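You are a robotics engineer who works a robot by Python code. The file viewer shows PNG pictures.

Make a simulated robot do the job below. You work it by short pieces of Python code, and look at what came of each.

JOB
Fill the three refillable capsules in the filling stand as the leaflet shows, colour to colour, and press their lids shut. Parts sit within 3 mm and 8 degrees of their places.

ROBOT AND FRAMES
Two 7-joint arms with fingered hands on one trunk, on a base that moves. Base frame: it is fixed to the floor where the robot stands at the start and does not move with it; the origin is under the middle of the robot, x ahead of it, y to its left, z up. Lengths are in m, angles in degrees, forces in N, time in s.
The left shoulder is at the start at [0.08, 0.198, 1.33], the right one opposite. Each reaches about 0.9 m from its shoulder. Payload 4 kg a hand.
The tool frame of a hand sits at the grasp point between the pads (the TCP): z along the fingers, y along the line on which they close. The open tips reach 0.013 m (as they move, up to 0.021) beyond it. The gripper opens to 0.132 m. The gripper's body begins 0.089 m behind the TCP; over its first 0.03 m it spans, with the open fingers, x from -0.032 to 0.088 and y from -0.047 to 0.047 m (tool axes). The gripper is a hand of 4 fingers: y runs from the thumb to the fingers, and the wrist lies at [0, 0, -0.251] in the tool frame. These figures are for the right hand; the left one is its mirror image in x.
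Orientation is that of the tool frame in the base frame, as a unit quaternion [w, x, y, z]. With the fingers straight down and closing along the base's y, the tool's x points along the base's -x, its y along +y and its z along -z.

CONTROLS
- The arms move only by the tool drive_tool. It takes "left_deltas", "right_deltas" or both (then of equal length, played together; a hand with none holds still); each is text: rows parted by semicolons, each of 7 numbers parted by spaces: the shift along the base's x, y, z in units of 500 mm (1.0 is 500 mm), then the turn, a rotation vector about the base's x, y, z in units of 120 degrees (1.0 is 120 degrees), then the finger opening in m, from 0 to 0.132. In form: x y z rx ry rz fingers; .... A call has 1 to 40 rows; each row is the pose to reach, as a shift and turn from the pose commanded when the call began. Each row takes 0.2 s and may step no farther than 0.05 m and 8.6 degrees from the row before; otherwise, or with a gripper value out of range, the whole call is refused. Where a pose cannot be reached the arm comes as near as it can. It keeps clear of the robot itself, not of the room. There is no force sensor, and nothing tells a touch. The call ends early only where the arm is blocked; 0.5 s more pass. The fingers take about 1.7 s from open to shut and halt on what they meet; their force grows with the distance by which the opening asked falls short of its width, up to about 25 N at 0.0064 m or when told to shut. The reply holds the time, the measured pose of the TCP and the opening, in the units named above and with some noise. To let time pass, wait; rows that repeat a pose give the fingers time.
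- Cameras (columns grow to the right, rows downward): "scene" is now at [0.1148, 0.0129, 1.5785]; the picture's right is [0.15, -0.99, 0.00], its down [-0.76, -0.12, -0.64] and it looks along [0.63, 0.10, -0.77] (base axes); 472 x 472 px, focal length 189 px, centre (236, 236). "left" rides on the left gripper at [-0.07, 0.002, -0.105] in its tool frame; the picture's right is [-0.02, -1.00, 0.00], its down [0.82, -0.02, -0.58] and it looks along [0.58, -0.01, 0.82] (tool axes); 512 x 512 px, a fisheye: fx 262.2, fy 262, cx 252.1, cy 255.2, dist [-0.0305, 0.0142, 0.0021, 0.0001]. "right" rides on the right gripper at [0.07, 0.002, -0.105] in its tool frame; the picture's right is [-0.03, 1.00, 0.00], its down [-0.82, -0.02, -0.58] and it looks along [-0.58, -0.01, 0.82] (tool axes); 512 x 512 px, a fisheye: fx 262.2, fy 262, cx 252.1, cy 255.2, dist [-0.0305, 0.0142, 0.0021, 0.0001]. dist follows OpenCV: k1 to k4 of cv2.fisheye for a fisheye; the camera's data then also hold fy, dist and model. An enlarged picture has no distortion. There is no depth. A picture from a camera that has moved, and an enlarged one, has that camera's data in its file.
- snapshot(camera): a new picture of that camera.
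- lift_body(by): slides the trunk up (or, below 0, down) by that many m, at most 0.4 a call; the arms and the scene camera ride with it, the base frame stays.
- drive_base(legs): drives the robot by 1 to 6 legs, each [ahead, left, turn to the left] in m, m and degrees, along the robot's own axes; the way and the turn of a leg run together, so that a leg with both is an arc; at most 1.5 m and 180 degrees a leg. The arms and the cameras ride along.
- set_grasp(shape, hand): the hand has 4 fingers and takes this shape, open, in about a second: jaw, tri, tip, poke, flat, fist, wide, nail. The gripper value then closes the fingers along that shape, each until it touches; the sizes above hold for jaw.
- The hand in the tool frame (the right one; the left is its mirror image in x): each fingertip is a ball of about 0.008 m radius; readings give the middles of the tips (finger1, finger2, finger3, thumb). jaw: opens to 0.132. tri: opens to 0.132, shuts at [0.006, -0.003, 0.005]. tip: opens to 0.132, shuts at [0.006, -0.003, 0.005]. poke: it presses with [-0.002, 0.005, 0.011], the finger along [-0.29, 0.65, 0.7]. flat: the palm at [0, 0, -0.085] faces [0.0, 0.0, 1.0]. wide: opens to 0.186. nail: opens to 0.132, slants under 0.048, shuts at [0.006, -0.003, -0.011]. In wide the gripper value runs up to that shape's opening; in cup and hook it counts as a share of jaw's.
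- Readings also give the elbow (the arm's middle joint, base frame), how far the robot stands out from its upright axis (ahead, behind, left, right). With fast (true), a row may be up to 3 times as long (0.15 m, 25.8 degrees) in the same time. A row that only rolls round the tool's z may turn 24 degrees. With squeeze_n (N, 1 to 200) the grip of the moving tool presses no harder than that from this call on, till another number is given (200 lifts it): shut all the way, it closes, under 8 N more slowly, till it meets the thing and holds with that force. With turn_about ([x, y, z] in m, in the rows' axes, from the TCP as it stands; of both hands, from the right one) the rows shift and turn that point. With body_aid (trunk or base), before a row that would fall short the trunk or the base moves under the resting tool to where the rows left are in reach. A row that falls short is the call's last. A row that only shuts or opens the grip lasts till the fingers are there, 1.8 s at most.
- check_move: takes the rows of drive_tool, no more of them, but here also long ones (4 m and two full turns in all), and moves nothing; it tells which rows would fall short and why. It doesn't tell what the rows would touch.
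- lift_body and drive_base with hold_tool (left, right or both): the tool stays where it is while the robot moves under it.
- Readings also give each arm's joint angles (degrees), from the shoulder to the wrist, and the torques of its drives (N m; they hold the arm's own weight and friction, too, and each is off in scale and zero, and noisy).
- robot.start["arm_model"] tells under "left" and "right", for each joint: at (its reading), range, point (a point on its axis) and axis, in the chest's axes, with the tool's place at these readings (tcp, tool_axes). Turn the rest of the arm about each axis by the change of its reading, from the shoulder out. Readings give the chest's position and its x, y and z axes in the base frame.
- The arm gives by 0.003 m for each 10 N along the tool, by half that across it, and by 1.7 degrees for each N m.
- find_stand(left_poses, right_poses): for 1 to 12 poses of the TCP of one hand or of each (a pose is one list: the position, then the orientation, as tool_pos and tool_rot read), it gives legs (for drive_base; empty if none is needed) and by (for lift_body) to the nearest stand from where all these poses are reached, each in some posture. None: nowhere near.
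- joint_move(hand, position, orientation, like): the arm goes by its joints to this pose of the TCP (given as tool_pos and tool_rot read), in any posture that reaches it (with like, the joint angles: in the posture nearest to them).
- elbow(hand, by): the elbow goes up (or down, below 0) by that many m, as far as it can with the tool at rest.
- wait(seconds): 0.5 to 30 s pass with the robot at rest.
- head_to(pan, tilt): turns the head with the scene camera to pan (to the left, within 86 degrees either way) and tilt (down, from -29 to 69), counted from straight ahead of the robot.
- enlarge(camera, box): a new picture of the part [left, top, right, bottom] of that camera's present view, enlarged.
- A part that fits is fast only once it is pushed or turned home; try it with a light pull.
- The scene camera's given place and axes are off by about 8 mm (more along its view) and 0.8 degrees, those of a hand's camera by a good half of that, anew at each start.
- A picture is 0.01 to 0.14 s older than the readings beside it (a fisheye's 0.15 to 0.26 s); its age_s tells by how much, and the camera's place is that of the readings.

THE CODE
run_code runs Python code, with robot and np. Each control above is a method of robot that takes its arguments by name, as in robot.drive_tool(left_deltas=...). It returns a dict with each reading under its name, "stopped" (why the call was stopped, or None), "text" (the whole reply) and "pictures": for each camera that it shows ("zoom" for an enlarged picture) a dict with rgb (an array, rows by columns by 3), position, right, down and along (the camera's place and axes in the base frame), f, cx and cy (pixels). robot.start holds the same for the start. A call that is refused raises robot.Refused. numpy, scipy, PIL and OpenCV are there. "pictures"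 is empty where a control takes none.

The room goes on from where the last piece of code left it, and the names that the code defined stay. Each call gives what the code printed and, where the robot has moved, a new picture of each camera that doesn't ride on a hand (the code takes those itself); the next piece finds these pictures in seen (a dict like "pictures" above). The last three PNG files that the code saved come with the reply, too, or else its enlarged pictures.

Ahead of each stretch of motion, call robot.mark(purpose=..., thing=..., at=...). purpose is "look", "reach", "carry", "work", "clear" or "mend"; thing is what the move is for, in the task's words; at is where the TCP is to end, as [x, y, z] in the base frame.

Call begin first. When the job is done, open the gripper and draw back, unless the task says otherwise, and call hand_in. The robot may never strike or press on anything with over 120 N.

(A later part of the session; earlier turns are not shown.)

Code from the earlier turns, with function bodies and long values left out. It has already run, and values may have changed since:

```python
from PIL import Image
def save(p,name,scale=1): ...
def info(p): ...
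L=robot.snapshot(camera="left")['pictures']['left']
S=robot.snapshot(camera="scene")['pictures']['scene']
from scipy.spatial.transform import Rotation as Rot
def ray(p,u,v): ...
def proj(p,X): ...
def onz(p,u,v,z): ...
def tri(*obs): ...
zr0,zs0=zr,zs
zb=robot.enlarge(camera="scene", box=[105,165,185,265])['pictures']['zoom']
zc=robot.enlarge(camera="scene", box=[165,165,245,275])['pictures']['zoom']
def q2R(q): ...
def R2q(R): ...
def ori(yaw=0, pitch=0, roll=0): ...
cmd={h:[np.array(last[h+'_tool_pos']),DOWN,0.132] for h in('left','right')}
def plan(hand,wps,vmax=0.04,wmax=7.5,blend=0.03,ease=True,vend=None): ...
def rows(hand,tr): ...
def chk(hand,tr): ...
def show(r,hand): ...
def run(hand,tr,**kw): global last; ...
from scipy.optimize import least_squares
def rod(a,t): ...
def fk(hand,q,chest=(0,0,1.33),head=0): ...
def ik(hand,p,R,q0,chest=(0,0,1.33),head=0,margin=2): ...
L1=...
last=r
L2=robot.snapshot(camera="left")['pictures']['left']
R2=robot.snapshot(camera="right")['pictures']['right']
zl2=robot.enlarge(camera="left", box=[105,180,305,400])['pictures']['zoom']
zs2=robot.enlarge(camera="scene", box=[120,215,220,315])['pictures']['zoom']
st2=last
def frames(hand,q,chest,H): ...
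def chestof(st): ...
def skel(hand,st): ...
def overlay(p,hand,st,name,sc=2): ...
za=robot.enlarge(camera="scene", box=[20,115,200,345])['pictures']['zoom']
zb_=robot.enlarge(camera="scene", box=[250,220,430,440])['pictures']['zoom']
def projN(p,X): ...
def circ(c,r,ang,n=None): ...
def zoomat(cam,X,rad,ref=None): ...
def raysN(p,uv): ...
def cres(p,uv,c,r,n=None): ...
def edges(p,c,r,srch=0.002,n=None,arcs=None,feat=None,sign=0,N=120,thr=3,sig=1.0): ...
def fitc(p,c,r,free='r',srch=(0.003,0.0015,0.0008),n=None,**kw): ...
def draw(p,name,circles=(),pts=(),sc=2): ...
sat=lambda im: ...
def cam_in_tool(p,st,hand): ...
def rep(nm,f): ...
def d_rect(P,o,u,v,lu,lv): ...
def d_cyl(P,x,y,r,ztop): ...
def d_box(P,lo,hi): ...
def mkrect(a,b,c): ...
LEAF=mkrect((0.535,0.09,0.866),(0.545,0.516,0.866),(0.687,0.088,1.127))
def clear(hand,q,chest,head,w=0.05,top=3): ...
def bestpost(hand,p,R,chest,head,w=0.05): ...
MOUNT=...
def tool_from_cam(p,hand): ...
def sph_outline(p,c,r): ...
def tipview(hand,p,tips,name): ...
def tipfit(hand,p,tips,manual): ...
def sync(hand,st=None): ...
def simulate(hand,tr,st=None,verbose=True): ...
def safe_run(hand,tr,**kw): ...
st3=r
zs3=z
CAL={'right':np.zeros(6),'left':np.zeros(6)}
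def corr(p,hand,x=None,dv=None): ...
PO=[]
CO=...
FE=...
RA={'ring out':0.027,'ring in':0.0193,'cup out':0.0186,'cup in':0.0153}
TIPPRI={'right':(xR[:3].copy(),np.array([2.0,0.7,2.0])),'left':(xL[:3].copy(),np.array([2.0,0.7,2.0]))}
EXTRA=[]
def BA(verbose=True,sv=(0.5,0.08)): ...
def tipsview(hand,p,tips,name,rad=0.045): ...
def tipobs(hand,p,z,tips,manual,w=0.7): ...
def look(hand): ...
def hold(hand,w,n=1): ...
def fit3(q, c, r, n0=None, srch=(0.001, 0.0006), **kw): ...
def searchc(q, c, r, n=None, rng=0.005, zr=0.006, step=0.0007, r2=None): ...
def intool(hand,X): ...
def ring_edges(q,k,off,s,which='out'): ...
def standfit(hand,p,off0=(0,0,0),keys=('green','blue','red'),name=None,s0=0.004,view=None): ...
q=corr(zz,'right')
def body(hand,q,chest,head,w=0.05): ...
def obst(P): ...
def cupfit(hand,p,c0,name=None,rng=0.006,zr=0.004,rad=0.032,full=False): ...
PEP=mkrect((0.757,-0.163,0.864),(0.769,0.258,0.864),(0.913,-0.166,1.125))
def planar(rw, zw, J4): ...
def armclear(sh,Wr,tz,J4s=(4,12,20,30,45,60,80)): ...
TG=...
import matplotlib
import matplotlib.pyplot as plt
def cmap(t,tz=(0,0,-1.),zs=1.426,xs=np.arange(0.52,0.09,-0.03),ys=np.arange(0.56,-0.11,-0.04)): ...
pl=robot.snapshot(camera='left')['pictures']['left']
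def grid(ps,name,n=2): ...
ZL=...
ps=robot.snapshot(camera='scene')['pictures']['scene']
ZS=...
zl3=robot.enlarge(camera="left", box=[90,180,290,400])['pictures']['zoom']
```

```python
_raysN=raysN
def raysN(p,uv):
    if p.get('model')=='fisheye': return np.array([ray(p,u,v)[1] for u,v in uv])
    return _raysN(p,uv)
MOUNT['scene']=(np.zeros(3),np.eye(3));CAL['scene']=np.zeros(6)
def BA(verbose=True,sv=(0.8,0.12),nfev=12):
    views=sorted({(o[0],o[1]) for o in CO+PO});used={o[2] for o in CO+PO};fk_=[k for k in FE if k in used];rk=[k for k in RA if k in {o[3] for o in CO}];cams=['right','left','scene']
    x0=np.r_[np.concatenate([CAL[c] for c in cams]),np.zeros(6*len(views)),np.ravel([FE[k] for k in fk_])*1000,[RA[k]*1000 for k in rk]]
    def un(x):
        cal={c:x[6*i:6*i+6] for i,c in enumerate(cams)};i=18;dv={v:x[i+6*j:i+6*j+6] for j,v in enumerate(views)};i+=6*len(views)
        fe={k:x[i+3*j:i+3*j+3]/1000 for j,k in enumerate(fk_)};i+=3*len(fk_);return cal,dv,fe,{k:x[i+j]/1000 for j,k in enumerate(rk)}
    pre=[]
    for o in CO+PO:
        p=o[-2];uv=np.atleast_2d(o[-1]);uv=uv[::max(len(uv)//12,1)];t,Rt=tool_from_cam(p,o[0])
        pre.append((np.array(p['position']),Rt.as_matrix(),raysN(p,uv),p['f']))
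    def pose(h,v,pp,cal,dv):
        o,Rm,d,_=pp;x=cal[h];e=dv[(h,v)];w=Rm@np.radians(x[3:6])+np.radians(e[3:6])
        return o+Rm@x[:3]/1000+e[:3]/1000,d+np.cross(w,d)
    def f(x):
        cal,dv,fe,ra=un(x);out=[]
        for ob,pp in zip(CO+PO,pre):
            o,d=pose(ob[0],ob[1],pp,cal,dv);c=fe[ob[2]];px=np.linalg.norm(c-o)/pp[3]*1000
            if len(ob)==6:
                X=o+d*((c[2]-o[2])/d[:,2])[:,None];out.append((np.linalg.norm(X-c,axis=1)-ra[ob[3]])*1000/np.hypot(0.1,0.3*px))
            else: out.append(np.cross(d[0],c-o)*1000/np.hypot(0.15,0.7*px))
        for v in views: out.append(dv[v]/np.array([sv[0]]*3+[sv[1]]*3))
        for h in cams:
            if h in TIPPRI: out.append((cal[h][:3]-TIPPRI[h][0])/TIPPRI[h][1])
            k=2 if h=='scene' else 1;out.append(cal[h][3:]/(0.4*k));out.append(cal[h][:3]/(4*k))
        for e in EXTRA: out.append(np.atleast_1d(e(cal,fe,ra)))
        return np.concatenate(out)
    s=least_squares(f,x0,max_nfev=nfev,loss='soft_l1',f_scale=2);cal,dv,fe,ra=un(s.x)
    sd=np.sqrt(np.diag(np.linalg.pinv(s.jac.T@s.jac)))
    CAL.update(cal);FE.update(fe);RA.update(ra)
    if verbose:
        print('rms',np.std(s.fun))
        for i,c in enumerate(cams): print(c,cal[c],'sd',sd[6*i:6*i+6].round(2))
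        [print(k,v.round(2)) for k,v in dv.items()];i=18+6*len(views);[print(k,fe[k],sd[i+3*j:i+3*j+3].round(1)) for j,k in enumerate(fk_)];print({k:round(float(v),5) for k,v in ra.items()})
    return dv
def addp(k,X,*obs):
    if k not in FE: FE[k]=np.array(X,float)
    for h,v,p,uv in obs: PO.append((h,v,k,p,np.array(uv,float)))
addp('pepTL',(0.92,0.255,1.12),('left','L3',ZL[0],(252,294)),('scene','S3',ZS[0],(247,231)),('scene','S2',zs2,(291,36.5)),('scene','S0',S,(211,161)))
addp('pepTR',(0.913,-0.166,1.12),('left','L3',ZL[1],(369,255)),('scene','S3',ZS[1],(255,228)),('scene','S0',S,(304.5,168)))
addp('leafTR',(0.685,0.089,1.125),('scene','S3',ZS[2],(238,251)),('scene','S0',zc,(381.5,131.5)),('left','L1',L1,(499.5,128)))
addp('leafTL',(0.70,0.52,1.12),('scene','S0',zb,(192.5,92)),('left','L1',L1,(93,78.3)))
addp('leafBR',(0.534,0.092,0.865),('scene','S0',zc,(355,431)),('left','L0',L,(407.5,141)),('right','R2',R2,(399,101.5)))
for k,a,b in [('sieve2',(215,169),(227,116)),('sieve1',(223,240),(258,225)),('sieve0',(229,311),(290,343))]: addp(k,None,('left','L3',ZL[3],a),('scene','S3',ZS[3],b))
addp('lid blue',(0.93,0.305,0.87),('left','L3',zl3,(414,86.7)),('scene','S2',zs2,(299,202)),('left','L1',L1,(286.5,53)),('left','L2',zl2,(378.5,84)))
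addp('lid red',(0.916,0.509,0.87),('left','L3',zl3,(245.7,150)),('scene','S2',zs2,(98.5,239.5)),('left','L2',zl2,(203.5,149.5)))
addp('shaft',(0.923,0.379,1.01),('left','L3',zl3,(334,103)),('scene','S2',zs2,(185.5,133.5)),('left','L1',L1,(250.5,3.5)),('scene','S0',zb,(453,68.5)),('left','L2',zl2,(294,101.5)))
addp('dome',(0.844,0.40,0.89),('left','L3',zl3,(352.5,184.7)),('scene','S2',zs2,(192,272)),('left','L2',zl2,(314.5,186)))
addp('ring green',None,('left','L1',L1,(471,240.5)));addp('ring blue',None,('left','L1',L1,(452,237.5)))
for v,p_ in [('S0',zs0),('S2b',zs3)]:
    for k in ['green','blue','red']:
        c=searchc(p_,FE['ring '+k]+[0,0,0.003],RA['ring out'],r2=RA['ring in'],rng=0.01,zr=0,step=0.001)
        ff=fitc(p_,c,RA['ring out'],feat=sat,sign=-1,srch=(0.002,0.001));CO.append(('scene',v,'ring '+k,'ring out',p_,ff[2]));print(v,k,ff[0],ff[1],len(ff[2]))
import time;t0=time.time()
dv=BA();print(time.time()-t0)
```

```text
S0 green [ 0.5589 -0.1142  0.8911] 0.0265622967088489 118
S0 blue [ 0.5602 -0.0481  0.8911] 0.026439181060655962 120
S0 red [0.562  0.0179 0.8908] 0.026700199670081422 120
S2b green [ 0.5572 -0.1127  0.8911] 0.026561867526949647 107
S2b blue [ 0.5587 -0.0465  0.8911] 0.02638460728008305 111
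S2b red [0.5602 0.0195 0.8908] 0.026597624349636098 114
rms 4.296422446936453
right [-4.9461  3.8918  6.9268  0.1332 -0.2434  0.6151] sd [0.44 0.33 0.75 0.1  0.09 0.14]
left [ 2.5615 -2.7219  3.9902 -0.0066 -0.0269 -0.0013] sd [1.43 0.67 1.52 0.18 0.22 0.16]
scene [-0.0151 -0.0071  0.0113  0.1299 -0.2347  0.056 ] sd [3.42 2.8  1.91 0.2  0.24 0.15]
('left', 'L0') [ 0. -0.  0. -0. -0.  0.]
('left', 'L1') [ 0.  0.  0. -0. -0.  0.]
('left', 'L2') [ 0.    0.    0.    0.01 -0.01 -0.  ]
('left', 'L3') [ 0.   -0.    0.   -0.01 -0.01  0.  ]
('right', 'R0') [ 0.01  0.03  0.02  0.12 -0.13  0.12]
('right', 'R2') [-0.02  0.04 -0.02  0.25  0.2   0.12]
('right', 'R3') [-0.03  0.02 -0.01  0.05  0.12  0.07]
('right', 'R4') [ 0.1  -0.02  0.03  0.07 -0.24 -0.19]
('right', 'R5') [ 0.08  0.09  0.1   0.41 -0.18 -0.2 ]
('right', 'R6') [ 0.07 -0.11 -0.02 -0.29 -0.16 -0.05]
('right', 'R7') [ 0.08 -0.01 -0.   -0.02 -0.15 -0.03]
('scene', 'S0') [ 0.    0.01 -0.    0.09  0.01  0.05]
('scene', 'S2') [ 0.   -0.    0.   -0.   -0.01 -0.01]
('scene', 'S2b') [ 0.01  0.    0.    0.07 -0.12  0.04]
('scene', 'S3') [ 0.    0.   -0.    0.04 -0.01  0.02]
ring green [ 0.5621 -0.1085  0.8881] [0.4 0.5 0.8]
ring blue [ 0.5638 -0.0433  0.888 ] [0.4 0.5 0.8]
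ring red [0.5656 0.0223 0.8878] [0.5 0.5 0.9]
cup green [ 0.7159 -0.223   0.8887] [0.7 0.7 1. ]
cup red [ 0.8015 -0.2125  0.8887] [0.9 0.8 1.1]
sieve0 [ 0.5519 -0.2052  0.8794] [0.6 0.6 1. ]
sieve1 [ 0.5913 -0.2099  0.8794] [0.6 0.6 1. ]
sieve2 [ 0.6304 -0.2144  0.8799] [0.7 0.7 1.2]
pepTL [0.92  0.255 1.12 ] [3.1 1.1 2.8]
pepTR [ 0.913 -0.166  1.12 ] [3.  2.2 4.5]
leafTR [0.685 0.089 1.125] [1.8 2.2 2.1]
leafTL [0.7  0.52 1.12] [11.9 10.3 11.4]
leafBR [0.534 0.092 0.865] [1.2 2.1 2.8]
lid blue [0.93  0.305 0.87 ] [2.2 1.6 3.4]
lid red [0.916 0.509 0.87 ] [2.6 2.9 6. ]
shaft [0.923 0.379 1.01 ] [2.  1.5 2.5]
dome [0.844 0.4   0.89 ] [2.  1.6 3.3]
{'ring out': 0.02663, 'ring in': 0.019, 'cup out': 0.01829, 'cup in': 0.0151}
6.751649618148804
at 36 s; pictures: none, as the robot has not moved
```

```python
_ls=least_squares
def gn(f,x0,max_nfev=6,**kw):
    x=np.array(x0,float)
    for it in range(max_nfev):
        r=f(x);J=np.stack([(f(x+1e-3*e)-r)/1e-3 for e in np.eye(len(x))],1)
        w=np.ones(len(r)) if it==0 else 1/np.sqrt(np.sqrt(1+(r/2)**2))
        dx=np.linalg.lstsq(J*w[:,None],-r*w,rcond=None)[0];x=x+dx
        if np.abs(dx).max()<0.02: break
    class S_: pass
    s=S_();s.x=x;s.fun=f(x);s.jac=J*w[:,None];return s
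def BA2(**kw):
    global least_squares
    least_squares=gn
    try: return BA(nfev=5,**kw)
    finally: least_squares=_ls
dv=BA2()
```

```text
rms 0.5991355129513575
right [-4.9791  3.7817  6.7245 -0.1252 -0.1012  0.1545] sd [0.38 0.26 0.64 0.06 0.06 0.12]
left [ 2.2788 -3.3851  3.8188  0.0636  0.2464 -0.0258] sd [1.24 0.67 1.32 0.15 0.17 0.14]
scene [-4.4435  9.8654  3.371   0.6636 -0.0103 -0.0912] sd [2.3  2.1  1.5  0.16 0.18 0.11]
('left', 'L0') [ 0.34 -0.33  0.18 -0.04 -0.03  0.02]
('left', 'L1') [-0.04 -0.03 -0.47  0.05 -0.02 -0.01]
('left', 'L2') [-1.    0.11  0.02  0.06  0.16  0.03]
('left', 'L3') [ 0.63 -0.55  0.16 -0.05 -0.07 -0.02]
('right', 'R0') [-2.13 -0.44  0.46 -0.05 -0.14 -0.  ]
('right', 'R2') [-2.69 -0.63 -0.32  0.02  0.06  0.02]
('right', 'R3') [ 0.73  0.39  0.05  0.    0.03 -0.01]
('right', 'R4') [ 0.86  0.22  0.95 -0.12 -0.04 -0.02]
('right', 'R5') [ 0.87  0.97  0.97  0.08 -0.05 -0.07]
('right', 'R6') [-0.34 -0.32 -0.91 -0.06  0.01 -0.02]
('right', 'R7') [ 1.11  0.51 -1.05 -0.   -0.05 -0.02]
('scene', 'S0') [ 0.42  0.33 -1.32 -0.04 -0.    0.06]
('scene', 'S2') [ 0.11  0.05 -0.09  0.   -0.03 -0.02]
('scene', 'S2b') [-0.42  0.02  0.55 -0.02  0.02  0.02]
('scene', 'S3') [-0.22 -0.21  0.55  0.06  0.01 -0.06]
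ring green [ 0.5606 -0.1086  0.8875] [0.4 0.4 0.8]
ring blue [ 0.562  -0.043   0.8873] [0.4 0.4 0.8]
ring red [0.5634 0.0227 0.8872] [0.4 0.5 0.8]
cup green [ 0.7158 -0.2226  0.8879] [0.6 0.6 0.9]
cup red [ 0.8019 -0.2116  0.8877] [0.8 0.7 0.9]
sieve0 [ 0.5509 -0.2057  0.8786] [0.5 0.5 0.9]
sieve1 [ 0.5906 -0.2103  0.8787] [0.5 0.5 0.9]
sieve2 [ 0.6301 -0.2146  0.8789] [0.6 0.6 1. ]
pepTL [0.9128 0.2557 1.1269] [1.1 0.9 1.3]
pepTR [ 0.9073 -0.1639  1.1276] [1.1 1.  1.3]
leafTR [0.6781 0.0948 1.1278] [1.1 0.7 1.3]
leafTL [0.6944 0.519  1.1201] [5.3 4.8 4.9]
leafBR [0.5314 0.0958 0.8674] [0.9 0.8 1.4]
lid blue [0.9234 0.3024 0.8725] [1.5 1.3 2.2]
lid red [0.9091 0.5053 0.8712] [1.9 1.8 2.9]
shaft [0.9163 0.3762 1.0146] [1.4 1.2 1.6]
dome [0.8389 0.3972 0.8976] [1.5 1.3 2.2]
{'ring out': 0.02681, 'ring in': 0.01915, 'cup out': 0.01836, 'cup in': 0.01516}
at 36 s; pictures: none, as the robot has not moved
```

```python
ql=corr(zl3,'left');qz=corr(ZL[2],'left')
print('top edge',onz(qz,45,301,1.128),onz(qz,511,178,1.128))
for k,(uv,z) in {'lid green':((494,642),0.868),'lid red':((491,300),0.868),'lid blue':((828,173),0.868),'puckA':((595,492),0.878),'puckB':((348,320),0.878),'cup blue':((875,404),0.888),
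 'mill base':((427,474),0.882),'spring':((767,474),0.875),'gold':((466,763),0.875),'black':((540,826),0.865),'foot corner':((576,591),0.862),'gusset':((719,570),0.862),'pep BL':((982,416),0.863),'pepfoot':((894,95),0.862),'table BL':((257,256),0.8605),'table FL':((475,968),0.8605),'shaft base':((708,221),0.864)}.items():
    FE[k]=onz(ql,uv[0]/2,uv[1]/2,z);print(k,FE[k])
print('wall corner line',[onz(corr(L2,'left'),u/2,v/2,z) for u,v in[(0,468),(100,465)] for z in(1.0,1.1,1.2)])
o,d1=ray(corr(L2,'left'),0,234);print('corner dir',d1[:2]/np.linalg.norm(d1[:2]),o)
o2,d2=ray(corr(L1,'left'),108,5);o3,d3=ray(corr(S,'scene'),82,0)
def x2(o,d,o2,d2):
    t=np.linalg.solve(np.c_[d[:2],-d2[:2]],(o2-o)[:2]);return (o+d*t[0])[:2]
print('room corner',x2(o,d1,o2,d2),x2(o,d1,o3,d3))
```

```text
top edge [0.6893 0.5115 1.128 ] [0.6834 0.2703 1.128 ]
lid green [0.7176 0.5664 0.868 ]
lid red [0.9079 0.5077 0.868 ]
lid blue [0.9228 0.3034 0.868 ]
puckA [0.787 0.481 0.878]
puckB [0.9191 0.584  0.878 ]
cup blue [0.7919 0.315  0.888 ]
mill base [0.8242 0.5667 0.882 ]
spring [0.7687 0.385  0.875 ]
gold [0.6559 0.6005 0.875 ]
black [0.6024 0.5756 0.865 ]
foot corner [0.7313 0.5138 0.862 ]
gusset [0.7194 0.4298 0.862 ]
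pep BL [0.7635 0.2567 0.863 ]
pepfoot [0.955  0.2546 0.862 ]
table BL [0.9702 0.6309 0.8605]
table FL [0.5267 0.6418 0.8605]
shaft base [0.9163 0.3768 0.864 ]
wall corner line [array([1.0637, 0.8675, 1.    ]), array([1.0175, 0.732 , 1.1   ]), array([0.9713, 0.5966, 1.2   ]), array([1.0059, 0.6894, 1.    ]), array([0.9742, 0.5984, 1.1   ]), array([0.9424, 0.5074, 1.2   ])]
corner dir [0.3226 0.9465] [0.8788 0.3253 1.4003]
room corner [0.9877 0.6447] [0.9903 0.6524]
at 36 s; pictures: none, as the robot has not moved
```

```python
LEAF=mkrect((0.532,0.095,0.862),(0.542,0.515,0.862),(0.679,0.0915,1.129))
PEP=mkrect((0.756,-0.163,0.862),(0.7645,0.257,0.862),(0.9075,-0.166,1.129))
def dback(P): return 0.987-(0.648-P[:,1])*0.024-P[:,0]
def dleft(P): return 0.647+(0.988-P[:,0])*0.024-P[:,1]
def obst(P):
    return {'leaf':d_rect(P,*LEAF)-0.002,'pep':d_rect(P,*PEP)-0.002,'back':dback(P),'lwall':dleft(P),
     'shaft':np.minimum(d_cyl(P,0.9163,0.3765,0.004,1.016),d_cyl(P,0.9163,0.3765,0.014,0.885)),'body':d_cyl(P,0.673,-0.013,0.026,0.972),'counter':d_box(P,(0.34,-2,0),(1,-0.283,0.91)),
     'dome':d_cyl(P,0.838,0.397,0.027,0.898),'mbase':d_cyl(P,0.824,0.567,0.033,0.885),'kettle':d_cyl(P,0.76,-0.44,0.09,1.14),'mug':d_cyl(P,0.57,-0.37,0.045,1.02),
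     'spring':d_cyl(P,0.769,0.385,0.007,0.89),'gold':d_cyl(P,0.656,0.60,0.013,0.882),
     'gusset':d_rect(P,*mkrect((0.72,0.43,0.862),(0.65,0.43,1.07),(0.55,0.43,0.862))),'pgusset':d_rect(P,*mkrect((0.95,0.172,0.862),(0.88,0.172,1.07),(0.78,0.172,0.862)))}
def armclear(sh,Wr,tz,J4s=(4,12,20,30,45,60,80)):
    d=Wr-sh;rw=np.hypot(d[0],d[1]);u=np.r_[d[:2]/rw,0];best=None
    for J4 in J4s:
        s=planar(rw,d[2],J4)
        if s is None: continue
        fd=u*np.cos(s[5])+np.array([0,0,np.sin(s[5])])
        if np.degrees(np.arccos(fd@tz))>116: continue
        P3,P4,P5=[sh+u*v[0]+[0,0,v[1]] for v in s[2:5]]
        P=np.vstack([np.linspace(P3,P4,3),np.linspace(P4,P5,3),np.linspace(P5,Wr,14),Wr]);r=np.r_[[0.06]*3,[0.056]*3,[0.045]*14,0.054]
        c=min((d_rect(P,*LEAF)-r).min()-0.002,(d_rect(P,*PEP)-r).min()-0.002,(dleft(P)-r).min(),(dback(P)-r).min())
        if best is None or c>best[0]: best=(c,J4,s[0],s[1])
    return best
TG={'blue cup':(0.792,0.315,0.888),'puckA':(0.787,0.481,0.879),'puckB':(0.919,0.584,0.879),'blue lid':(0.923,0.303,0.873),'red lid':(0.908,0.507,0.873),'green lid':(0.7176,0.566,0.873)}
def lean(ax,ay):
    v=np.array([np.tan(np.radians(ax)),np.tan(np.radians(ay)),1]);return -v/np.linalg.norm(v)   # wrist leans toward +x by ax, +y by ay
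def tmap(t,sh,axs=range(-20,36,5),ays=range(-15,26,5)):
    print('  ax\\ay'+' '.join('%4d'%a for a in ays))
    for ax in axs:
        row=[]
        for ay in ays:
            tz=lean(ax,ay);b=armclear(np.array(sh),np.array(t)-0.251*tz,tz,J4s=(4,12,20,30,45));row.append('%4.0f'%(b[0]*1000) if b else '   .')
        if any(x.strip()!='.' for x in row): print('%5d  '%ax+' '.join(row))
for k,t in TG.items():
    print(k);tmap(t,(0.386,0.306,1.426))
```

```text
blue cup
  ax\ay -15  -10   -5    0    5   10   15   20   25
  -20   -45  -41  -40  -40  -40  -40  -43  -45  -41
  -15   -45  -40  -38  -37  -37  -40  -42  -44  -40
  -10   -35  -31  -29  -28  -29  -32  -33  -38  -38
   -5   -22  -22  -20  -20  -21  -23  -23  -27  -33
    0   -17  -13  -11  -10  -11  -13  -17  -22  -29
    5   -14  -10   -8   -8   -8  -10  -14  -19  -24
   10   -10   -8   -6   -5   -6   -8  -11  -15  -20
   15    -7   -4   -3   -3   -3   -5   -7  -11  -15
   20   -27  -20   -8   -7   -8   -9  -11  -13  -17
   25   -48  -33  -14   -6   -7   -8   -9  -12  -14
   30   -42  -30  -12    6    5    5    3    2   -0
   35   -37  -20  -11  -11  -10   -9   -6    .    .
puckA
  ax\ay -15  -10   -5    0    5   10   15   20   25
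  -20   -43  -40  -41  -42  -41  -40  -34  -22  -12
  -15   -43  -41  -40  -40  -39  -42  -41  -29  -18
  -10   -41  -38  -33  -32  -33  -36  -39  -35  -24
   -5   -31  -28  -26  -25  -26  -27  -30  -35  -29
    0   -25  -22  -19  -18  -19  -21  -24  -28  -29
    5   -21  -18  -15  -14  -15  -16  -18  -20  -24
   10   -18  -14  -12  -10  -10  -10  -11  -13  -15
   15   -13  -10   -7   -5   -5   -5   -6   -7   -7
   20   -15  -12  -10   -8   -6   -5   -3    0   -5
   25   -12   -8   -4   -0    4    9    4    .    .
   30     4   10   16   14    .    .    .    .    .
puckB
  ax\ay -15  -10   -5    0    5   10   15   20   25
  -20   -17  -13  -10   -7   -8  -28    .    .    .
  -15    -7   -4   -0    4   -9  -30    .    .    .
  -10    -0    5   11   12    .    .    .    .    .
   -5    17   25   24    .    .    .    .    .    .
blue lid
  ax\ay -15  -10   -5    0    5   10   15   20   25
  -20   -25  -23  -21  -21  -21  -23  -25  -28  -29
  -15   -18  -14  -12  -11  -12  -13  -15  -17  -21
  -10   -34  -30  -18   -9  -10  -11  -13  -15  -18
   -5   -51  -46  -27   -6   -2   -3   -3   -4   -4
    0   -44  -44  -27   -6    2    3    3    4    4
    5   -46  -38  -21  -20  -20  -19  -18    .    .
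red lid
  ax\ay -15  -10   -5    0    5   10   15   20   25
  -20   -28  -26  -24  -22  -21  -20  -20  -18  -12
  -15   -18  -15  -12  -10   -9   -7   -6   -4  -14
  -10   -12   -9   -7   -5   -3   -1    3    2    .
   -5    -7   -3    1    4    9   16    .    .    .
    0     8   13   18   22   21    .    .    .    .
    5    -1   -1    .    .    .    .    .    .    .
green lid
  ax\ay -15  -10   -5    0    5   10   15   20   25
  -20   -21  -16   -4   11   15   -6  -26  -46  -65
  -15   -36  -30  -15    4   14   -7  -28  -48  -68
  -10   -53  -43  -22   -1   13   -8  -30  -50  -70
   -5   -45  -44  -25   -9    5   -9  -31  -52  -72
    0   -41  -42  -34  -19   -5  -10  -31  -52  -73
    5   -42  -39  -37  -26  -14  -10  -32  -53  -73
   10   -40  -36  -33  -30  -21  -10  -32  -52  -72
   15   -35  -32  -30  -29  -24  -16  -31  -51  -71
   20   -35  -31  -28  -25  -23  -18  -30  -50  -69
   25   -31  -27  -24  -21  -19  -15  -28  -48    .
   30   -27  -23  -18  -14  -11   -7    .    .    .
   35   -26  -21  -14  -18    .    .    .    .    .
at 36 s; pictures: none, as the robot has not moved
```

```python
def cmap2(t,leans,zs=1.426,xs=np.arange(0.48,0.19,-0.03),ys=np.arange(0.56,-0.13,-0.04)):
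    print('      '+' '.join('%3.0f'%(y*100) for y in ys))
    for x in xs:
        row=[]
        for y in ys:
            bs=[armclear(np.array([x,y,zs]),np.array(t)-0.251*lean(*l),lean(*l),J4s=(4,20)) for l in leans];bs=[b[0] for b in bs if b]
            row.append('%3.0f'%(max(bs)*1000) if bs else '  .')
        print('%.2f  '%x+' '.join(row))
print('blue cup');cmap2(TG['blue cup'],[(0,0),(6,0),(12,0),(12,4),(16,3)])
print('puckA');cmap2(TG['puckA'],[(0,0),(6,0),(12,0),(10,8),(16,3),(0,15),(-10,18)])
```

```text
blue cup
       56  52  48  44  40  36  32  28  24  20  16  12   8   4  -0  -4  -8 -12
0.48    0   2   2   0   2 -12 -11 -11   1  -2   3   0   1   1   3  12  28  32
0.45   -2   0  -1  -1  -1  -0  -0  -0  -0  -1  -0  -1  -1  -0   5  18  32  27
0.42    0  -0  -2  -3  -3  -3  -3  -3  -3  -3  -2  -0  -1   2  13  22  19  19
0.39    4   1  -2  -2  -2  -3  -3  -3  -2  -3  -1   2   3  11  19  15  11   .
0.36   11   5   2   1   0  -1  -1  -0   1   1   2   6  15  21  12   6   .   .
0.33   23  20  12   9   6   5   5   5   7   9  14  30  32  11   3   .   .   .
0.30   17   8  20  12  21  17  17  18  24  13  23   5  14   3   .   .   .   .
0.27   -5  -0  14   6   3   7   4   9   3   6  12  -1   7   .   .   .   .   .
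0.24    .   .  -6  -0  -3  -5   2  -5  -3  -1   5   .   .   .   .   .   .   .
0.21    .   .   .   .   .   .   .   .   .   .   .   .   .   .   .   .   .   .
puckA
       56  52  48  44  40  36  32  28  24  20  16  12   8   4  -0  -4  -8 -12
0.48   -4 -19 -18 -18  -4  -5  -5  -4  -7  -6  -4   6  25  12  19   .   .   .
0.45   -8  -9  -8  -8  -7  -8  -8  -7  -6  -6  -1  13  16   5   .   .   .   .
0.42   -7 -10 -10 -10  -9  -9  -9  -8  -5  -2   8  10  15  -0   .   .   .   .
0.39   -0  -7 -11 -10  -9  -8  -6  -5  -2   7  20   8   3   .   .   .   .   .
0.36   -0  -6  -9  -8  -6  -4  -1   2  11  17   4  -2   .   .   .   .   .   .
0.33   -0  -4  -4  -3  -1   3   9   3  14   3  -5   .   .   .   .   .   .   .
0.30   10   8   7   9  16   2   9  -3   6  -5   .   .   .   .   .   .   .   .
0.27    4   2   2   6  -1  -3   4 -11  -1   .   .   .   .   .   .   .   .   .
0.24   -0  -5  -7 -12  -8 -10  -4   .   .   .   .   .   .   .   .   .   .   .
0.21   -0  -4  -9 -13 -15   .   .   .   .   .   .   .   .   .   .   .   .   .
at 36 s; pictures: none, as the robot has not moved
```

```python
def oril(yaw,ax=0,ay=0):
    tz=lean(ax,ay);v=np.cross([0,0,-1.],tz);s=np.linalg.norm(v)
    return (Rot.from_rotvec(v/s*np.arcsin(s)) if s>1e-9 else Rot.identity())*ori(yaw)
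def handpts(hand,w):
    S=[];sg=1 if hand=='right' else -1
    def seg(a,b,r,n,nm):
        for s in np.linspace(0,1,n): S.append((np.array(a)*[sg,1,1]*(1-s)+np.array(b)*[sg,1,1]*s,r,nm))
    seg((0,0,-0.23),(0,0,-0.15),0.036,5,'neck')
    for x in(-0.011,0.011):
        for y in(-0.026,0.026): seg((x,y,-0.125),(x,y,-0.1),0.022,2,'palm')
    seg((0.073,0,-0.112),(0.04,0,-0.16),0.018,3,'cam');seg((-0.04,0,-0.115),(-0.04,0,-0.15),0.016,2,'block')
    for x in(-0.018,0.018):
        for sy in(-1,1):
            ym=0.047+0.18*w
            seg((x,sy*0.033,-0.09),(x,sy*ym,-0.043),0.012,4,'finger');seg((x,sy*ym,-0.043),(x,sy*(w/2+0.021),-0.014),0.011,3,'finger');seg((x,sy*(w/2+0.021),-0.014),(x,sy*(w/2+0.008),0.005),0.0085,3,'tip')
    return np.array([s[0] for s in S]),np.array([s[1] for s in S]),[s[2] for s in S]
def handclear(hand,p,R_,w,up=(0,0.02,0.05,0.08,0.11)):
    P0,r,nm=handpts(hand,w);P=np.vstack([np.array(p)+R_.apply(P0)+[0,0,u] for u in up]);r=np.tile(r,len(up));out=[]
    for k,d in obst(P).items():
        i=np.argmin(d-r);out.append((round(float(d[i]-r[i])*1000),k,nm[i%len(nm)]))
    return sorted(out)[:2]
for sh in [(0.29,0.40),(0.30,0.40),(0.29,0.44),(0.30,0.46),(0.295,0.5)]:
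  for k in ['blue cup','puckA']:
    res=[]
    for ax in range(4,21,1):
        for ay in (-2,2,6,10):
            tz=lean(ax,ay);b=armclear(np.r_[sh,1.426],np.array(TG[k])-0.251*tz,tz,J4s=(4,))
            b2=armclear(np.r_[sh,1.426],np.array(TG[k])-0.251*tz,tz,J4s=(15,))
            if b: res.append((round(b[0]*1000),ax,ay,round(b[3]),round(b2[0]*1000) if b2 else None))
    print(sh,k,sorted(res)[::-1][:4])
for k,l in [('blue cup',(14,2)),('puckA',(14,2))]:
    for yaw in range(-90,181,15): print(k,yaw,handclear('left',TG[k],oril(yaw,*l),0.036))
```

```text
(0.29, 0.4) blue cup [(24, 15, 6, 4, 7), (21, 15, 10, 7, 5), (21, 14, -2, 6, 8), (20, 14, 2, 11, 5)]
(0.29, 0.4) puckA [(13, 14, 2, 8, -2), (11, 14, -2, 12, -4), (10, 13, 6, 11, -4), (7, 13, 2, 16, -5)]
(0.3, 0.4) blue cup [(26, 17, 6, 5, 7), (22, 17, 10, 8, 5), (21, 16, 2, 12, 6), (18, 16, 6, 14, 4)]
(0.3, 0.4) puckA [(21, 17, -2, 0, 2), (18, 15, 10, -1, -1), (15, 16, 2, 8, -1), (12, 16, -2, 13, -3)]
(0.29, 0.44) blue cup [(27, 14, 6, -1, 8), (22, 13, 2, 7, 7), (20, 14, 10, 7, 4), (20, 12, -2, 9, 6)]
(0.29, 0.44) puckA [(17, 15, 6, 1, -1), (14, 15, 2, 8, -2), (12, 15, -2, 10, -3), (10, 14, 10, 8, -4)]
(0.3, 0.46) blue cup [(24, 15, 6, 5, 8), (23, 14, 2, 8, 7), (22, 13, -2, 9, 7), (18, 15, 10, 11, 3)]
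(0.3, 0.46) puckA [(16, 17, 10, 3, -1), (14, 17, 6, 9, -1), (13, 17, 2, 11, -2), (12, 17, -2, 12, -2)]
(0.295, 0.5) blue cup [(24, 11, 2, 2, 8), (23, 12, 6, 3, 7), (17, 9, -2, 11, 4), (16, 12, 10, 12, 2)]
(0.295, 0.5) puckA [(12, 16, -2, 11, -3), (11, 16, 6, 12, -4), (11, 16, 2, 12, -3), (10, 16, 10, 10, -5)]
blue cup -90 [(0, 'pep', 'cam'), (26, 'dome', 'finger')]
blue cup -75 [(-18, 'pep', 'cam'), (15, 'dome', 'finger')]
blue cup -60 [(-14, 'pep', 'cam'), (8, 'dome', 'finger')]
blue cup -45 [(-7, 'pep', 'cam'), (7, 'dome', 'finger')]
blue cup -30 [(-1, 'pep', 'finger'), (12, 'dome', 'finger')]
blue cup -15 [(-9, 'pep', 'finger'), (7, 'dome', 'finger')]
blue cup 0 [(-5, 'pep', 'finger'), (7, 'dome', 'finger')]
blue cup 15 [(-8, 'pep', 'finger'), (13, 'dome', 'finger')]
blue cup 30 [(-9, 'pep', 'finger'), (19, 'spring', 'finger')]
blue cup 45 [(-4, 'pep', 'finger'), (17, 'spring', 'finger')]
blue cup 60 [(5, 'pep', 'finger'), (21, 'spring', 'finger')]
blue cup 75 [(16, 'pep', 'finger'), (29, 'spring', 'finger')]
blue cup 90 [(13, 'pep', 'block'), (26, 'dome', 'finger')]
blue cup 105 [(9, 'pep', 'block'), (15, 'dome', 'finger')]
blue cup 120 [(8, 'dome', 'finger'), (11, 'pep', 'block')]
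blue cup 135 [(7, 'dome', 'finger'), (7, 'pep', 'finger')]
blue cup 150 [(-1, 'pep', 'finger'), (12, 'dome', 'finger')]
blue cup 165 [(-9, 'pep', 'finger'), (7, 'dome', 'finger')]
blue cup 180 [(-5, 'pep', 'finger'), (7, 'dome', 'finger')]
puckA -90 [(24, 'mbase', 'finger'), (29, 'dome', 'finger')]
puckA -75 [(14, 'mbase', 'finger'), (39, 'dome', 'finger')]
puckA -60 [(7, 'mbase', 'finger'), (44, 'spring', 'finger')]
puckA -45 [(5, 'mbase', 'finger'), (38, 'dome', 'finger')]
puckA -30 [(9, 'mbase', 'finger'), (27, 'dome', 'finger')]
puckA -15 [(7, 'mbase', 'finger'), (16, 'dome', 'finger')]
puckA 0 [(6, 'mbase', 'finger'), (10, 'dome', 'finger')]
puckA 15 [(7, 'mbase', 'finger'), (9, 'dome', 'finger')]
puckA 30 [(13, 'dome', 'finger'), (14, 'mbase', 'finger')]
puckA 45 [(9, 'dome', 'finger'), (23, 'mbase', 'finger')]
puckA 60 [(10, 'dome', 'finger'), (34, 'mbase', 'finger')]
puckA 75 [(18, 'dome', 'finger'), (35, 'mbase', 'tip')]
puckA 90 [(24, 'mbase', 'finger'), (29, 'dome', 'finger')]
puckA 105 [(14, 'mbase', 'finger'), (39, 'dome', 'finger')]
puckA 120 [(7, 'mbase', 'finger'), (44, 'spring', 'finger')]
puckA 135 [(5, 'mbase', 'finger'), (38, 'dome', 'finger')]
puckA 150 [(9, 'mbase', 'finger'), (27, 'dome', 'finger')]
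puckA 165 [(7, 'mbase', 'finger'), (16, 'dome', 'finger')]
puckA 180 [(6, 'mbase', 'finger'), (10, 'dome', 'finger')]
at 36 s; pictures: none, as the robot has not moved
```

```python
def linkframe(hand,st):
    P,A=skel(hand,st);W=np.array(st[hand+'_tool_pos'])+q2R(st[hand+'_tool_rot']).apply([0,0,-0.251]);dW=W-P[5]
    a=P[5]-P[4];a/=np.linalg.norm(a);j6=A[5]*np.sign(A[5]@a);b=j6-a*(j6@a);b/=np.linalg.norm(b);c=np.cross(a,b)*(1 if hand=='right' else -1)
    return P[5]+0.5*dW,a,b,c
def sil(hand,st,p,uvs,cam='scene'):
    W,a,b,c=linkframe(hand,st);q=corr(p,cam);out=[]
    for uv in uvs:
        o,d=ray(q,uv[0]/2,uv[1]/2);n=np.cross(a,d);n/=np.linalg.norm(n);dist=(o-W)@n
        t=np.linalg.lstsq(np.c_[a,-d],o-W,rcond=None)[0];n=n*np.sign(dist)
        out.append('s%4.0f d%3.0f ang%4.0f'%(t[0]*1000,abs(dist)*1000,np.degrees(np.arctan2(n@c,n@b))))
    dn=np.array([0,0,-1.]);print(hand,'J5',st[hand+'_joint angles'][4],'down ang %.0f'%np.degrees(np.arctan2(dn@c,dn@b)),' | '.join(out))
sil('left',robot.start,zc,[(105,400),(70,620),(35,830)]);sil('left',robot.start,zc,[(312,400),(278,640),(245,880)])
sil('left',st2,za,[(250,250),(317,410),(385,580)]);sil('left',st2,za,[(415,250),(467,390),(520,530)])
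sil('right',st2,zb_,[(362,300),(378,450),(395,600)]);sil('right',st2,zb_,[(548,200),(574,400),(600,600)])
sil('right',st3,zs3,[(574,270),(585,440),(600,620)]);sil('right',st3,zs3,[(778,200),(805,400),(835,600)])
zE=robot.enlarge(camera="scene", box=[225,265,365,425])['pictures']['zoom'];save(zE,'a.png',2)
zF=robot.enlarge(camera="left", box=[380,300,512,470])['pictures']['zoom'];save(zF,'b.png',2)
stE=last
```

```text
left J5 60.7 down ang 29 s -38 d 27 ang -86 | s-109 d 27 ang -85 | s-171 d 27 ang -85
left J5 60.7 down ang 29 s -26 d 33 ang 101 | s-107 d 32 ang 101 | s-180 d 32 ang 101
left J5 75.9 down ang 14 s -33 d 33 ang-101 | s-106 d 32 ang-101 | s-192 d 32 ang-101
left J5 75.9 down ang 14 s -40 d 27 ang  86 | s-110 d 28 ang  86 | s-186 d 30 ang  86
right J5 106.3 down ang -16 s -67 d 39 ang  51 | s-135 d 39 ang  51 | s-198 d 39 ang  51
right J5 106.3 down ang -16 s -23 d 45 ang-140 | s-108 d 42 ang-139 | s-186 d 40 ang-139
right J5 140.3 down ang -50 s -57 d 37 ang  20 | s-131 d 37 ang  21 | s-199 d 37 ang  20
right J5 140.3 down ang -50 s -32 d 38 ang-167 | s-118 d 36 ang-167 | s-191 d 36 ang-167
at 36 s; pictures: a.png, b.png
```

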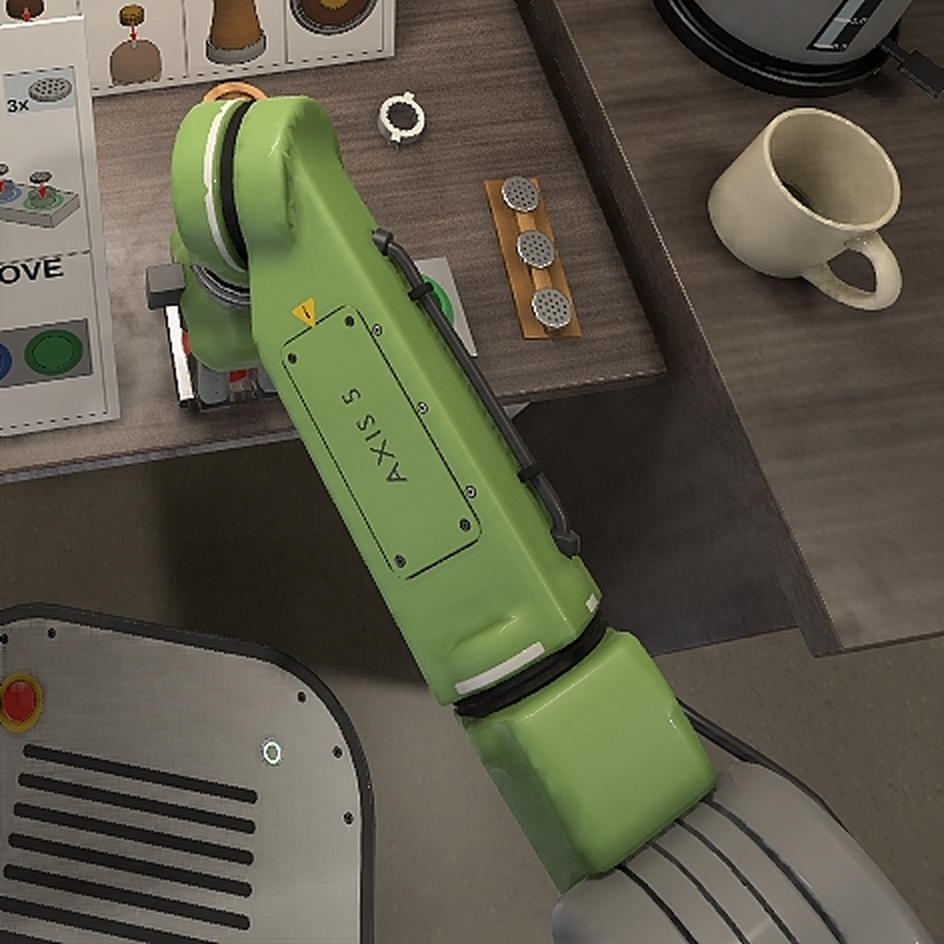

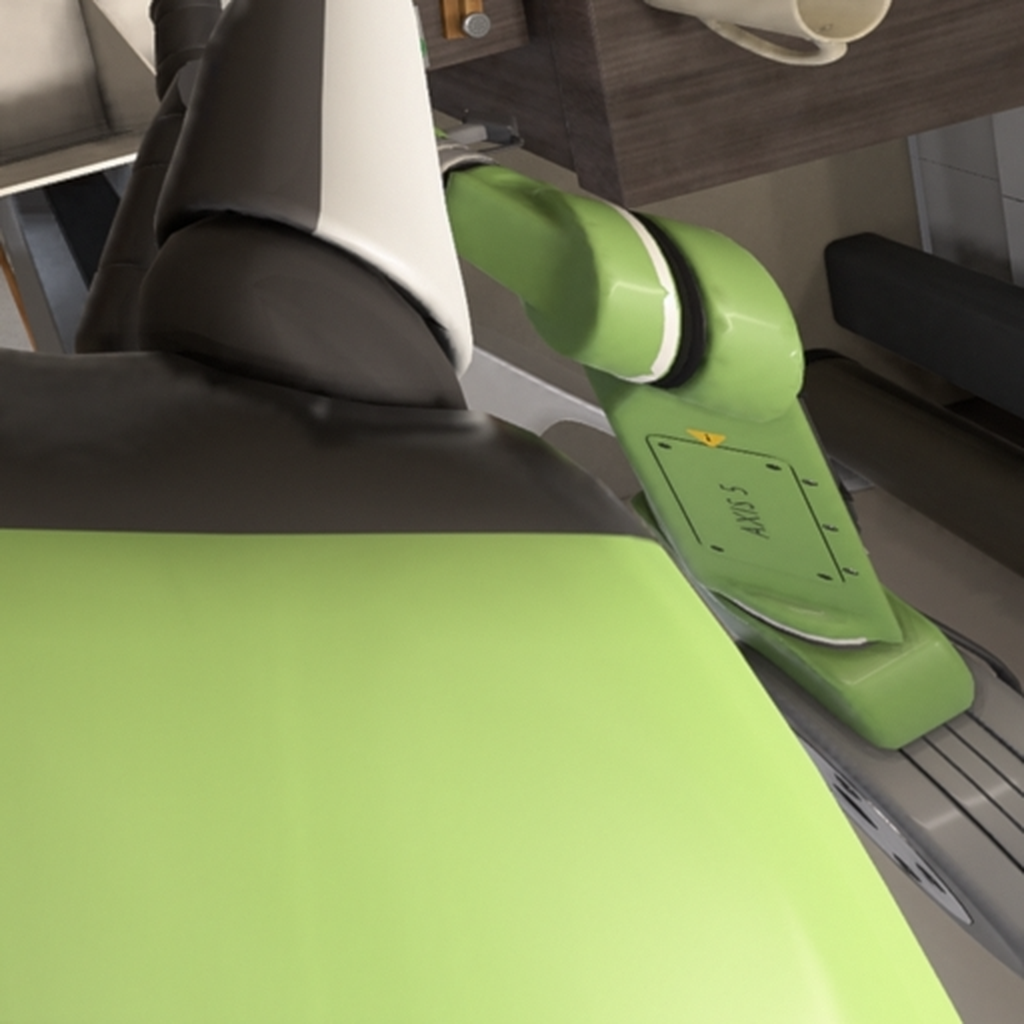

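```python
for yaw in range(-130,-85,5): print(yaw,handclear('left',TG['blue cup'],oril(yaw,15,4),0.036),handclear('left',TG['puckA'],oril(yaw,15,2),0.026))
p0=cmd['right'][0].copy()
robot.mark(purpose="clear",thing="red capsule cup",at=[0.47,-0.26,1.02])
r=run('right',[(p0+[0.0005,-0.0003,-0.0008],ori(90),0.0135),(p0+[0.0005,-0.0003,-0.0008],ori(90),0.036)])
tr=plan('right',[(p0+[0,0,0.06],ori(90)),((0.53,-0.10,1.0),ori(90)),((0.47,-0.26,1.02),ori(90))],vmax=0.04)
simulate('right',tr,verbose=False)
r=safe_run('right',tr)
z=robot.enlarge(camera="scene", box=[235,290,305,345])['pictures']['zoom'];save(z,'c.png',2)
q=corr(z,'scene')
for k in ['green','red']:
    c=searchc(q,FE['ring '+k]+[0,0,0.013],RA['cup in'],r2=RA['cup out'],rng=0.003,zr=0.003);fit3(q,c,RA['cup in'])
    print(fitc(q,FE['ring '+k],RA['ring out'],free='z',feat=sat,sign=-1)[0])
```

```text
-130 [(0, 'pep', 'finger'), (17, 'spring', 'finger')] [(10, 'dome', 'finger'), (26, 'mbase', 'finger')]
-125 [(4, 'pep', 'finger'), (18, 'spring', 'finger')] [(10, 'dome', 'finger'), (29, 'mbase', 'finger')]
-120 [(6, 'pep', 'finger'), (20, 'spring', 'finger')] [(11, 'dome', 'finger'), (33, 'mbase', 'finger')]
-115 [(9, 'pep', 'finger'), (22, 'spring', 'finger')] [(12, 'dome', 'finger'), (36, 'mbase', 'finger')]
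-110 [(13, 'pep', 'finger'), (25, 'spring', 'finger')] [(15, 'dome', 'finger'), (36, 'mbase', 'tip')]
-105 [(17, 'pep', 'cam'), (28, 'spring', 'finger')] [(18, 'dome', 'finger'), (33, 'mbase', 'finger')]
-100 [(11, 'pep', 'cam'), (31, 'spring', 'finger')] [(22, 'dome', 'finger'), (30, 'mbase', 'finger')]
-95 [(5, 'pep', 'cam'), (29, 'dome', 'finger')] [(25, 'dome', 'finger'), (27, 'mbase', 'finger')]
-90 [(-1, 'pep', 'cam'), (25, 'dome', 'finger')] [(24, 'mbase', 'finger'), (29, 'dome', 'finger')]
t 38.6 stopped None
right pos [0.5638, 0.0251, 0.9007] cmd [0.5612 0.0229 0.9016] rot err [-0.16 -0.16 -0.08] w 0.0336
 joints [-35.8, -35.9, 61.7, 69.1, 140.9, 116.4, -20.6] elbow [0.2699, -0.0706, 1.1616] tq [-0.17, 3.92, 6.26, 3.17, -0.32, 0.07, 0.28]
 tips [[0.0176, 0.0214, 0.0042], [-0.0178, 0.021, 0.0033], [-0.018, -0.0224, 0.0033], [0.0173, -0.0253, 0.0048]]
worst (0.023, 'body', 'finger', 0)
right hand would fall short: row 9, 10, 11, 12 (row 9: the arm would meet the robot's body; short by 0.022 m and 0.0 degrees; another posture of the arm reaches the last pose; with body_aid the robot looks for a place from which the rows are in reach)
right fingertips at the last pose, as now bent (base frame): [[0.45, -0.277, 1.012], [0.451, -0.241, 1.012], [0.494, -0.241, 1.012], [0.497, -0.277, 1.011]]
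Traceback (most recent call last):
  File "code49", line 8, in <module>
    r=safe_run('right',tr)
  File "code22", line 15, in safe_run
    if not r['text'].startswith('every row'): print(r['text']); raise RuntimeError('not in reach')
                                                                ^^^^^^^^^^^^^^^^^^^^^^^^^^^^^^^^^^
RuntimeError: not in reach
at 39 s; pictures: scene
```

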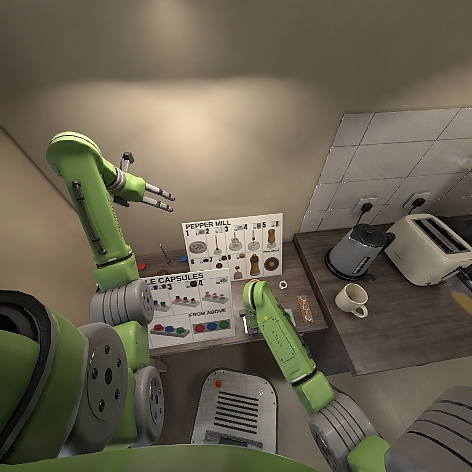

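```python
tr=plan('right',[(p0+[0,0,0.06],ori(90)),((0.56,-0.12,1.03),ori(90)),((0.55,-0.36,1.08),ori(90))],vmax=0.045)
simulate('right',tr,verbose=False)
robot.mark(purpose="clear",thing="red capsule cup",at=[0.55,-0.36,1.08])
r=safe_run('right',tr)
z=robot.enlarge(camera="scene", box=[235,290,305,345])['pictures']['zoom'];save(z,'c.png',2)
q=corr(z,'scene')
for k in ['green','red']:
    c=searchc(q,FE['ring '+k]+[0,0,0.013],RA['cup in'],r2=RA['cup out'],rng=0.003,zr=0.003);fit3(q,c,RA['cup in'])
    print(fitc(q,FE['ring '+k],RA['ring out'],free='z',feat=sat,sign=-1)[0])
```

```text
worst (0.023, 'body', 'finger', 0)
t 41.6 stopped stopped in row 9 (right hand): the arm was blocked (arm near the robot's body); the commanded pose is now the measured one
right pos [0.5578, -0.1806, 1.0379] cmd [ 0.55 -0.36  1.08] rot err [ 0.32  0.16 -0.24] w 0.0347
 joints [2.8, -49.1, 94.6, 66.9, 120.4, 147.7, -80.1] elbow [0.2804, -0.077, 1.2062] tq [-0.03, 7.63, 8.92, 4.26, -0.18, -0.08, 0.33]
 tips [[0.0175, 0.0261, 0.0046], [-0.0181, 0.0257, 0.0062], [-0.0186, -0.0266, 0.0039], [0.0174, -0.0267, 0.0062]]
time: 41.6
left_tool_pos: [0.8718, 0.327, 1.2825]
left_tool_rot: [0.272, 0.148, 0.95, -0.041]
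left_width: 0.1317
left_shape: jaw
left_fingertips: [[-0.0182, 0.0734, 0.0055], [0.0181, 0.0744, 0.0051], [0.0173, -0.0741, 0.005], [-0.0185, -0.0736, 0.0047]]
left_joint angles: [27.6, -5.6, 94.8, 53.6, 75.9, -148.5, 132.8]
left_joint torques: [-0.38, 10.1, 10.45, 5.4, 0.08, 0.47, -0.16]
left_elbow: [0.5325, 0.33, 1.2723]
right_tool_pos: [0.5578, -0.1806, 1.0379]
right_tool_rot: [0.001, -0.706, 0.709, 0.003]
right_width: 0.0347
right_shape: jaw
right_fingertips: [[0.0175, 0.0261, 0.0046], [-0.0181, 0.0257, 0.0062], [-0.0186, -0.0266, 0.0039], [0.0174, -0.0267, 0.0062]]
right_joint angles: [2.8, -49.1, 94.6, 66.9, 120.4, 147.7, -80.1]
right_joint torques: [-0.03, 7.63, 8.92, 4.26, -0.18, -0.08, 0.33]
right_elbow: [0.2804, -0.077, 1.2062]
right joints allow a turn about the tool's z of: [260.0, -90.0]
trunk travel left (down, up): [-0.818, 0.022]
robot x, y, heading: [0.2447, 0.1408, -17.5]
stands out: [0.569, 0.275, 0.452, 0.305]
chest position: [0.2472, 0.1404, 1.4083]
chest axes: [[0.9527, -0.304, -0.0011], [0.304, 0.9527, -0.0009], [0.0013, 0.0006, 1.0]]
head pan, tilt: [8.7, 50.2]
stopped in row 9 (right hand): the arm was blocked (arm near the robot's body); the commanded pose is now the measured one
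  fit3 [ 0.5599 -0.1078  0.9046] tilt [-3.24 -1.02] 107 / 110 sd 0.117
[ 0.5615 -0.1093  0.8845]
  fit3 [0.5628 0.0242 0.9051] tilt [-4.02 -0.46] 112 / 113 sd 0.106
[0.5627 0.0238 0.8902]
at 42 s; pictures: scene, c.png
```

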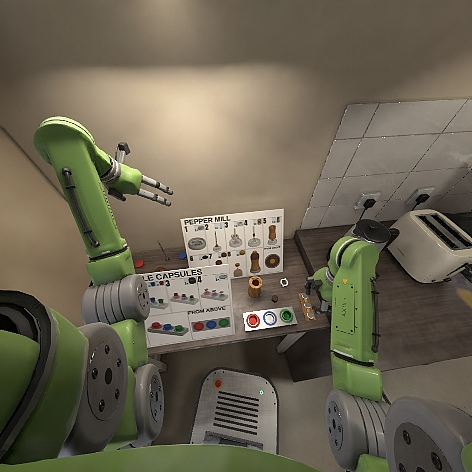

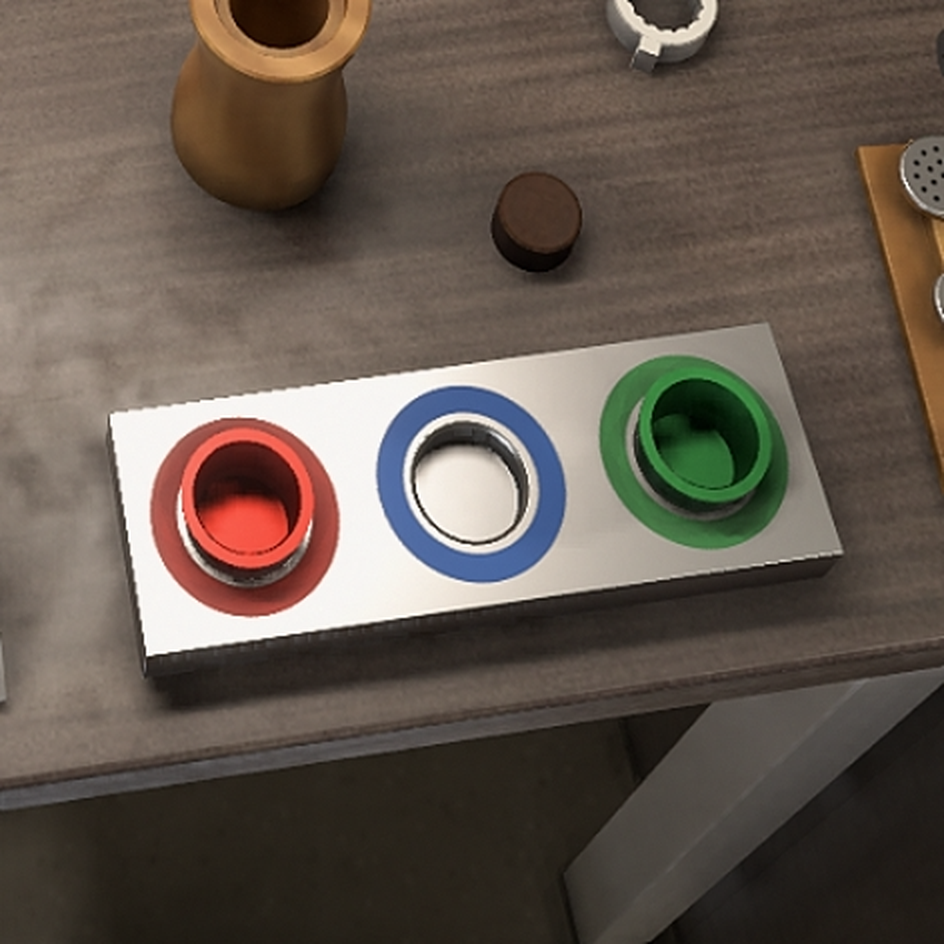

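```python
robot.mark(purpose="reach",thing="blue capsule cup",at=[0.792,0.315,0.888])
h=np.radians(-17.6);d=np.array([-0.086,0.105])
r=robot.drive_base(legs=[[float(d[0]*np.cos(h)+d[1]*np.sin(h)),float(-d[0]*np.sin(h)+d[1]*np.cos(h)),0]]);print(r['stopped'])
r=robot.lift_body(by=0.021);last=r
print(r['text'])
sync('left');sync('right');cmd['right'][2]=0.036
print('shoulder',skel('left',last)[0][1])
pl=look('left');L4=pl;save(pl,'a.png',2)
```

```text
None
time: 44.5
left_tool_pos: [0.7874, 0.431, 1.3024]
left_tool_rot: [0.272, 0.148, 0.95, -0.04]
left_width: 0.1317
left_shape: jaw
left_fingertips: [[-0.0182, 0.0734, 0.0055], [0.0181, 0.0744, 0.0051], [0.0173, -0.0741, 0.005], [-0.0185, -0.0736, 0.0047]]
left_joint angles: [27.6, -5.2, 95.3, 52.6, 75.9, -148.5, 132.7]
left_joint torques: [0.18, 9.71, 10.72, 5.71, 0.21, 0.29, -0.06]
left_elbow: [0.4477, 0.4352, 1.2988]
right_tool_pos: [0.473, -0.0779, 1.0591]
right_tool_rot: [0.001, -0.706, 0.709, 0.003]
right_width: 0.0347
right_shape: jaw
right_fingertips: [[0.0175, 0.0261, 0.0046], [-0.0181, 0.0257, 0.0062], [-0.0186, -0.0266, 0.0039], [0.0174, -0.0267, 0.0062]]
right_joint angles: [2.9, -49.4, 95.7, 66.2, 120.3, 147.9, -80.3]
right_joint torques: [-0.2, 6.43, 9.39, 4.46, -0.34, 0.1, 0.27]
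right_elbow: [0.1915, 0.0249, 1.229]
trunk travel left (down, up): [-0.839, 0.001]
robot x, y, heading: [0.1566, 0.243, -17.5]
stands out: [0.571, 0.275, 0.452, 0.306]
chest position: [0.1643, 0.2448, 1.4268]
chest axes: [[0.9531, -0.3028, -0.0022], [0.3028, 0.9531, -0.0003], [0.0022, -0.0004, 1.0]]
head pan, tilt: [8.7, 50.2]
shoulder [0.2985 0.4092 1.4269]
at 44 s; pictures: scene, a.png
```

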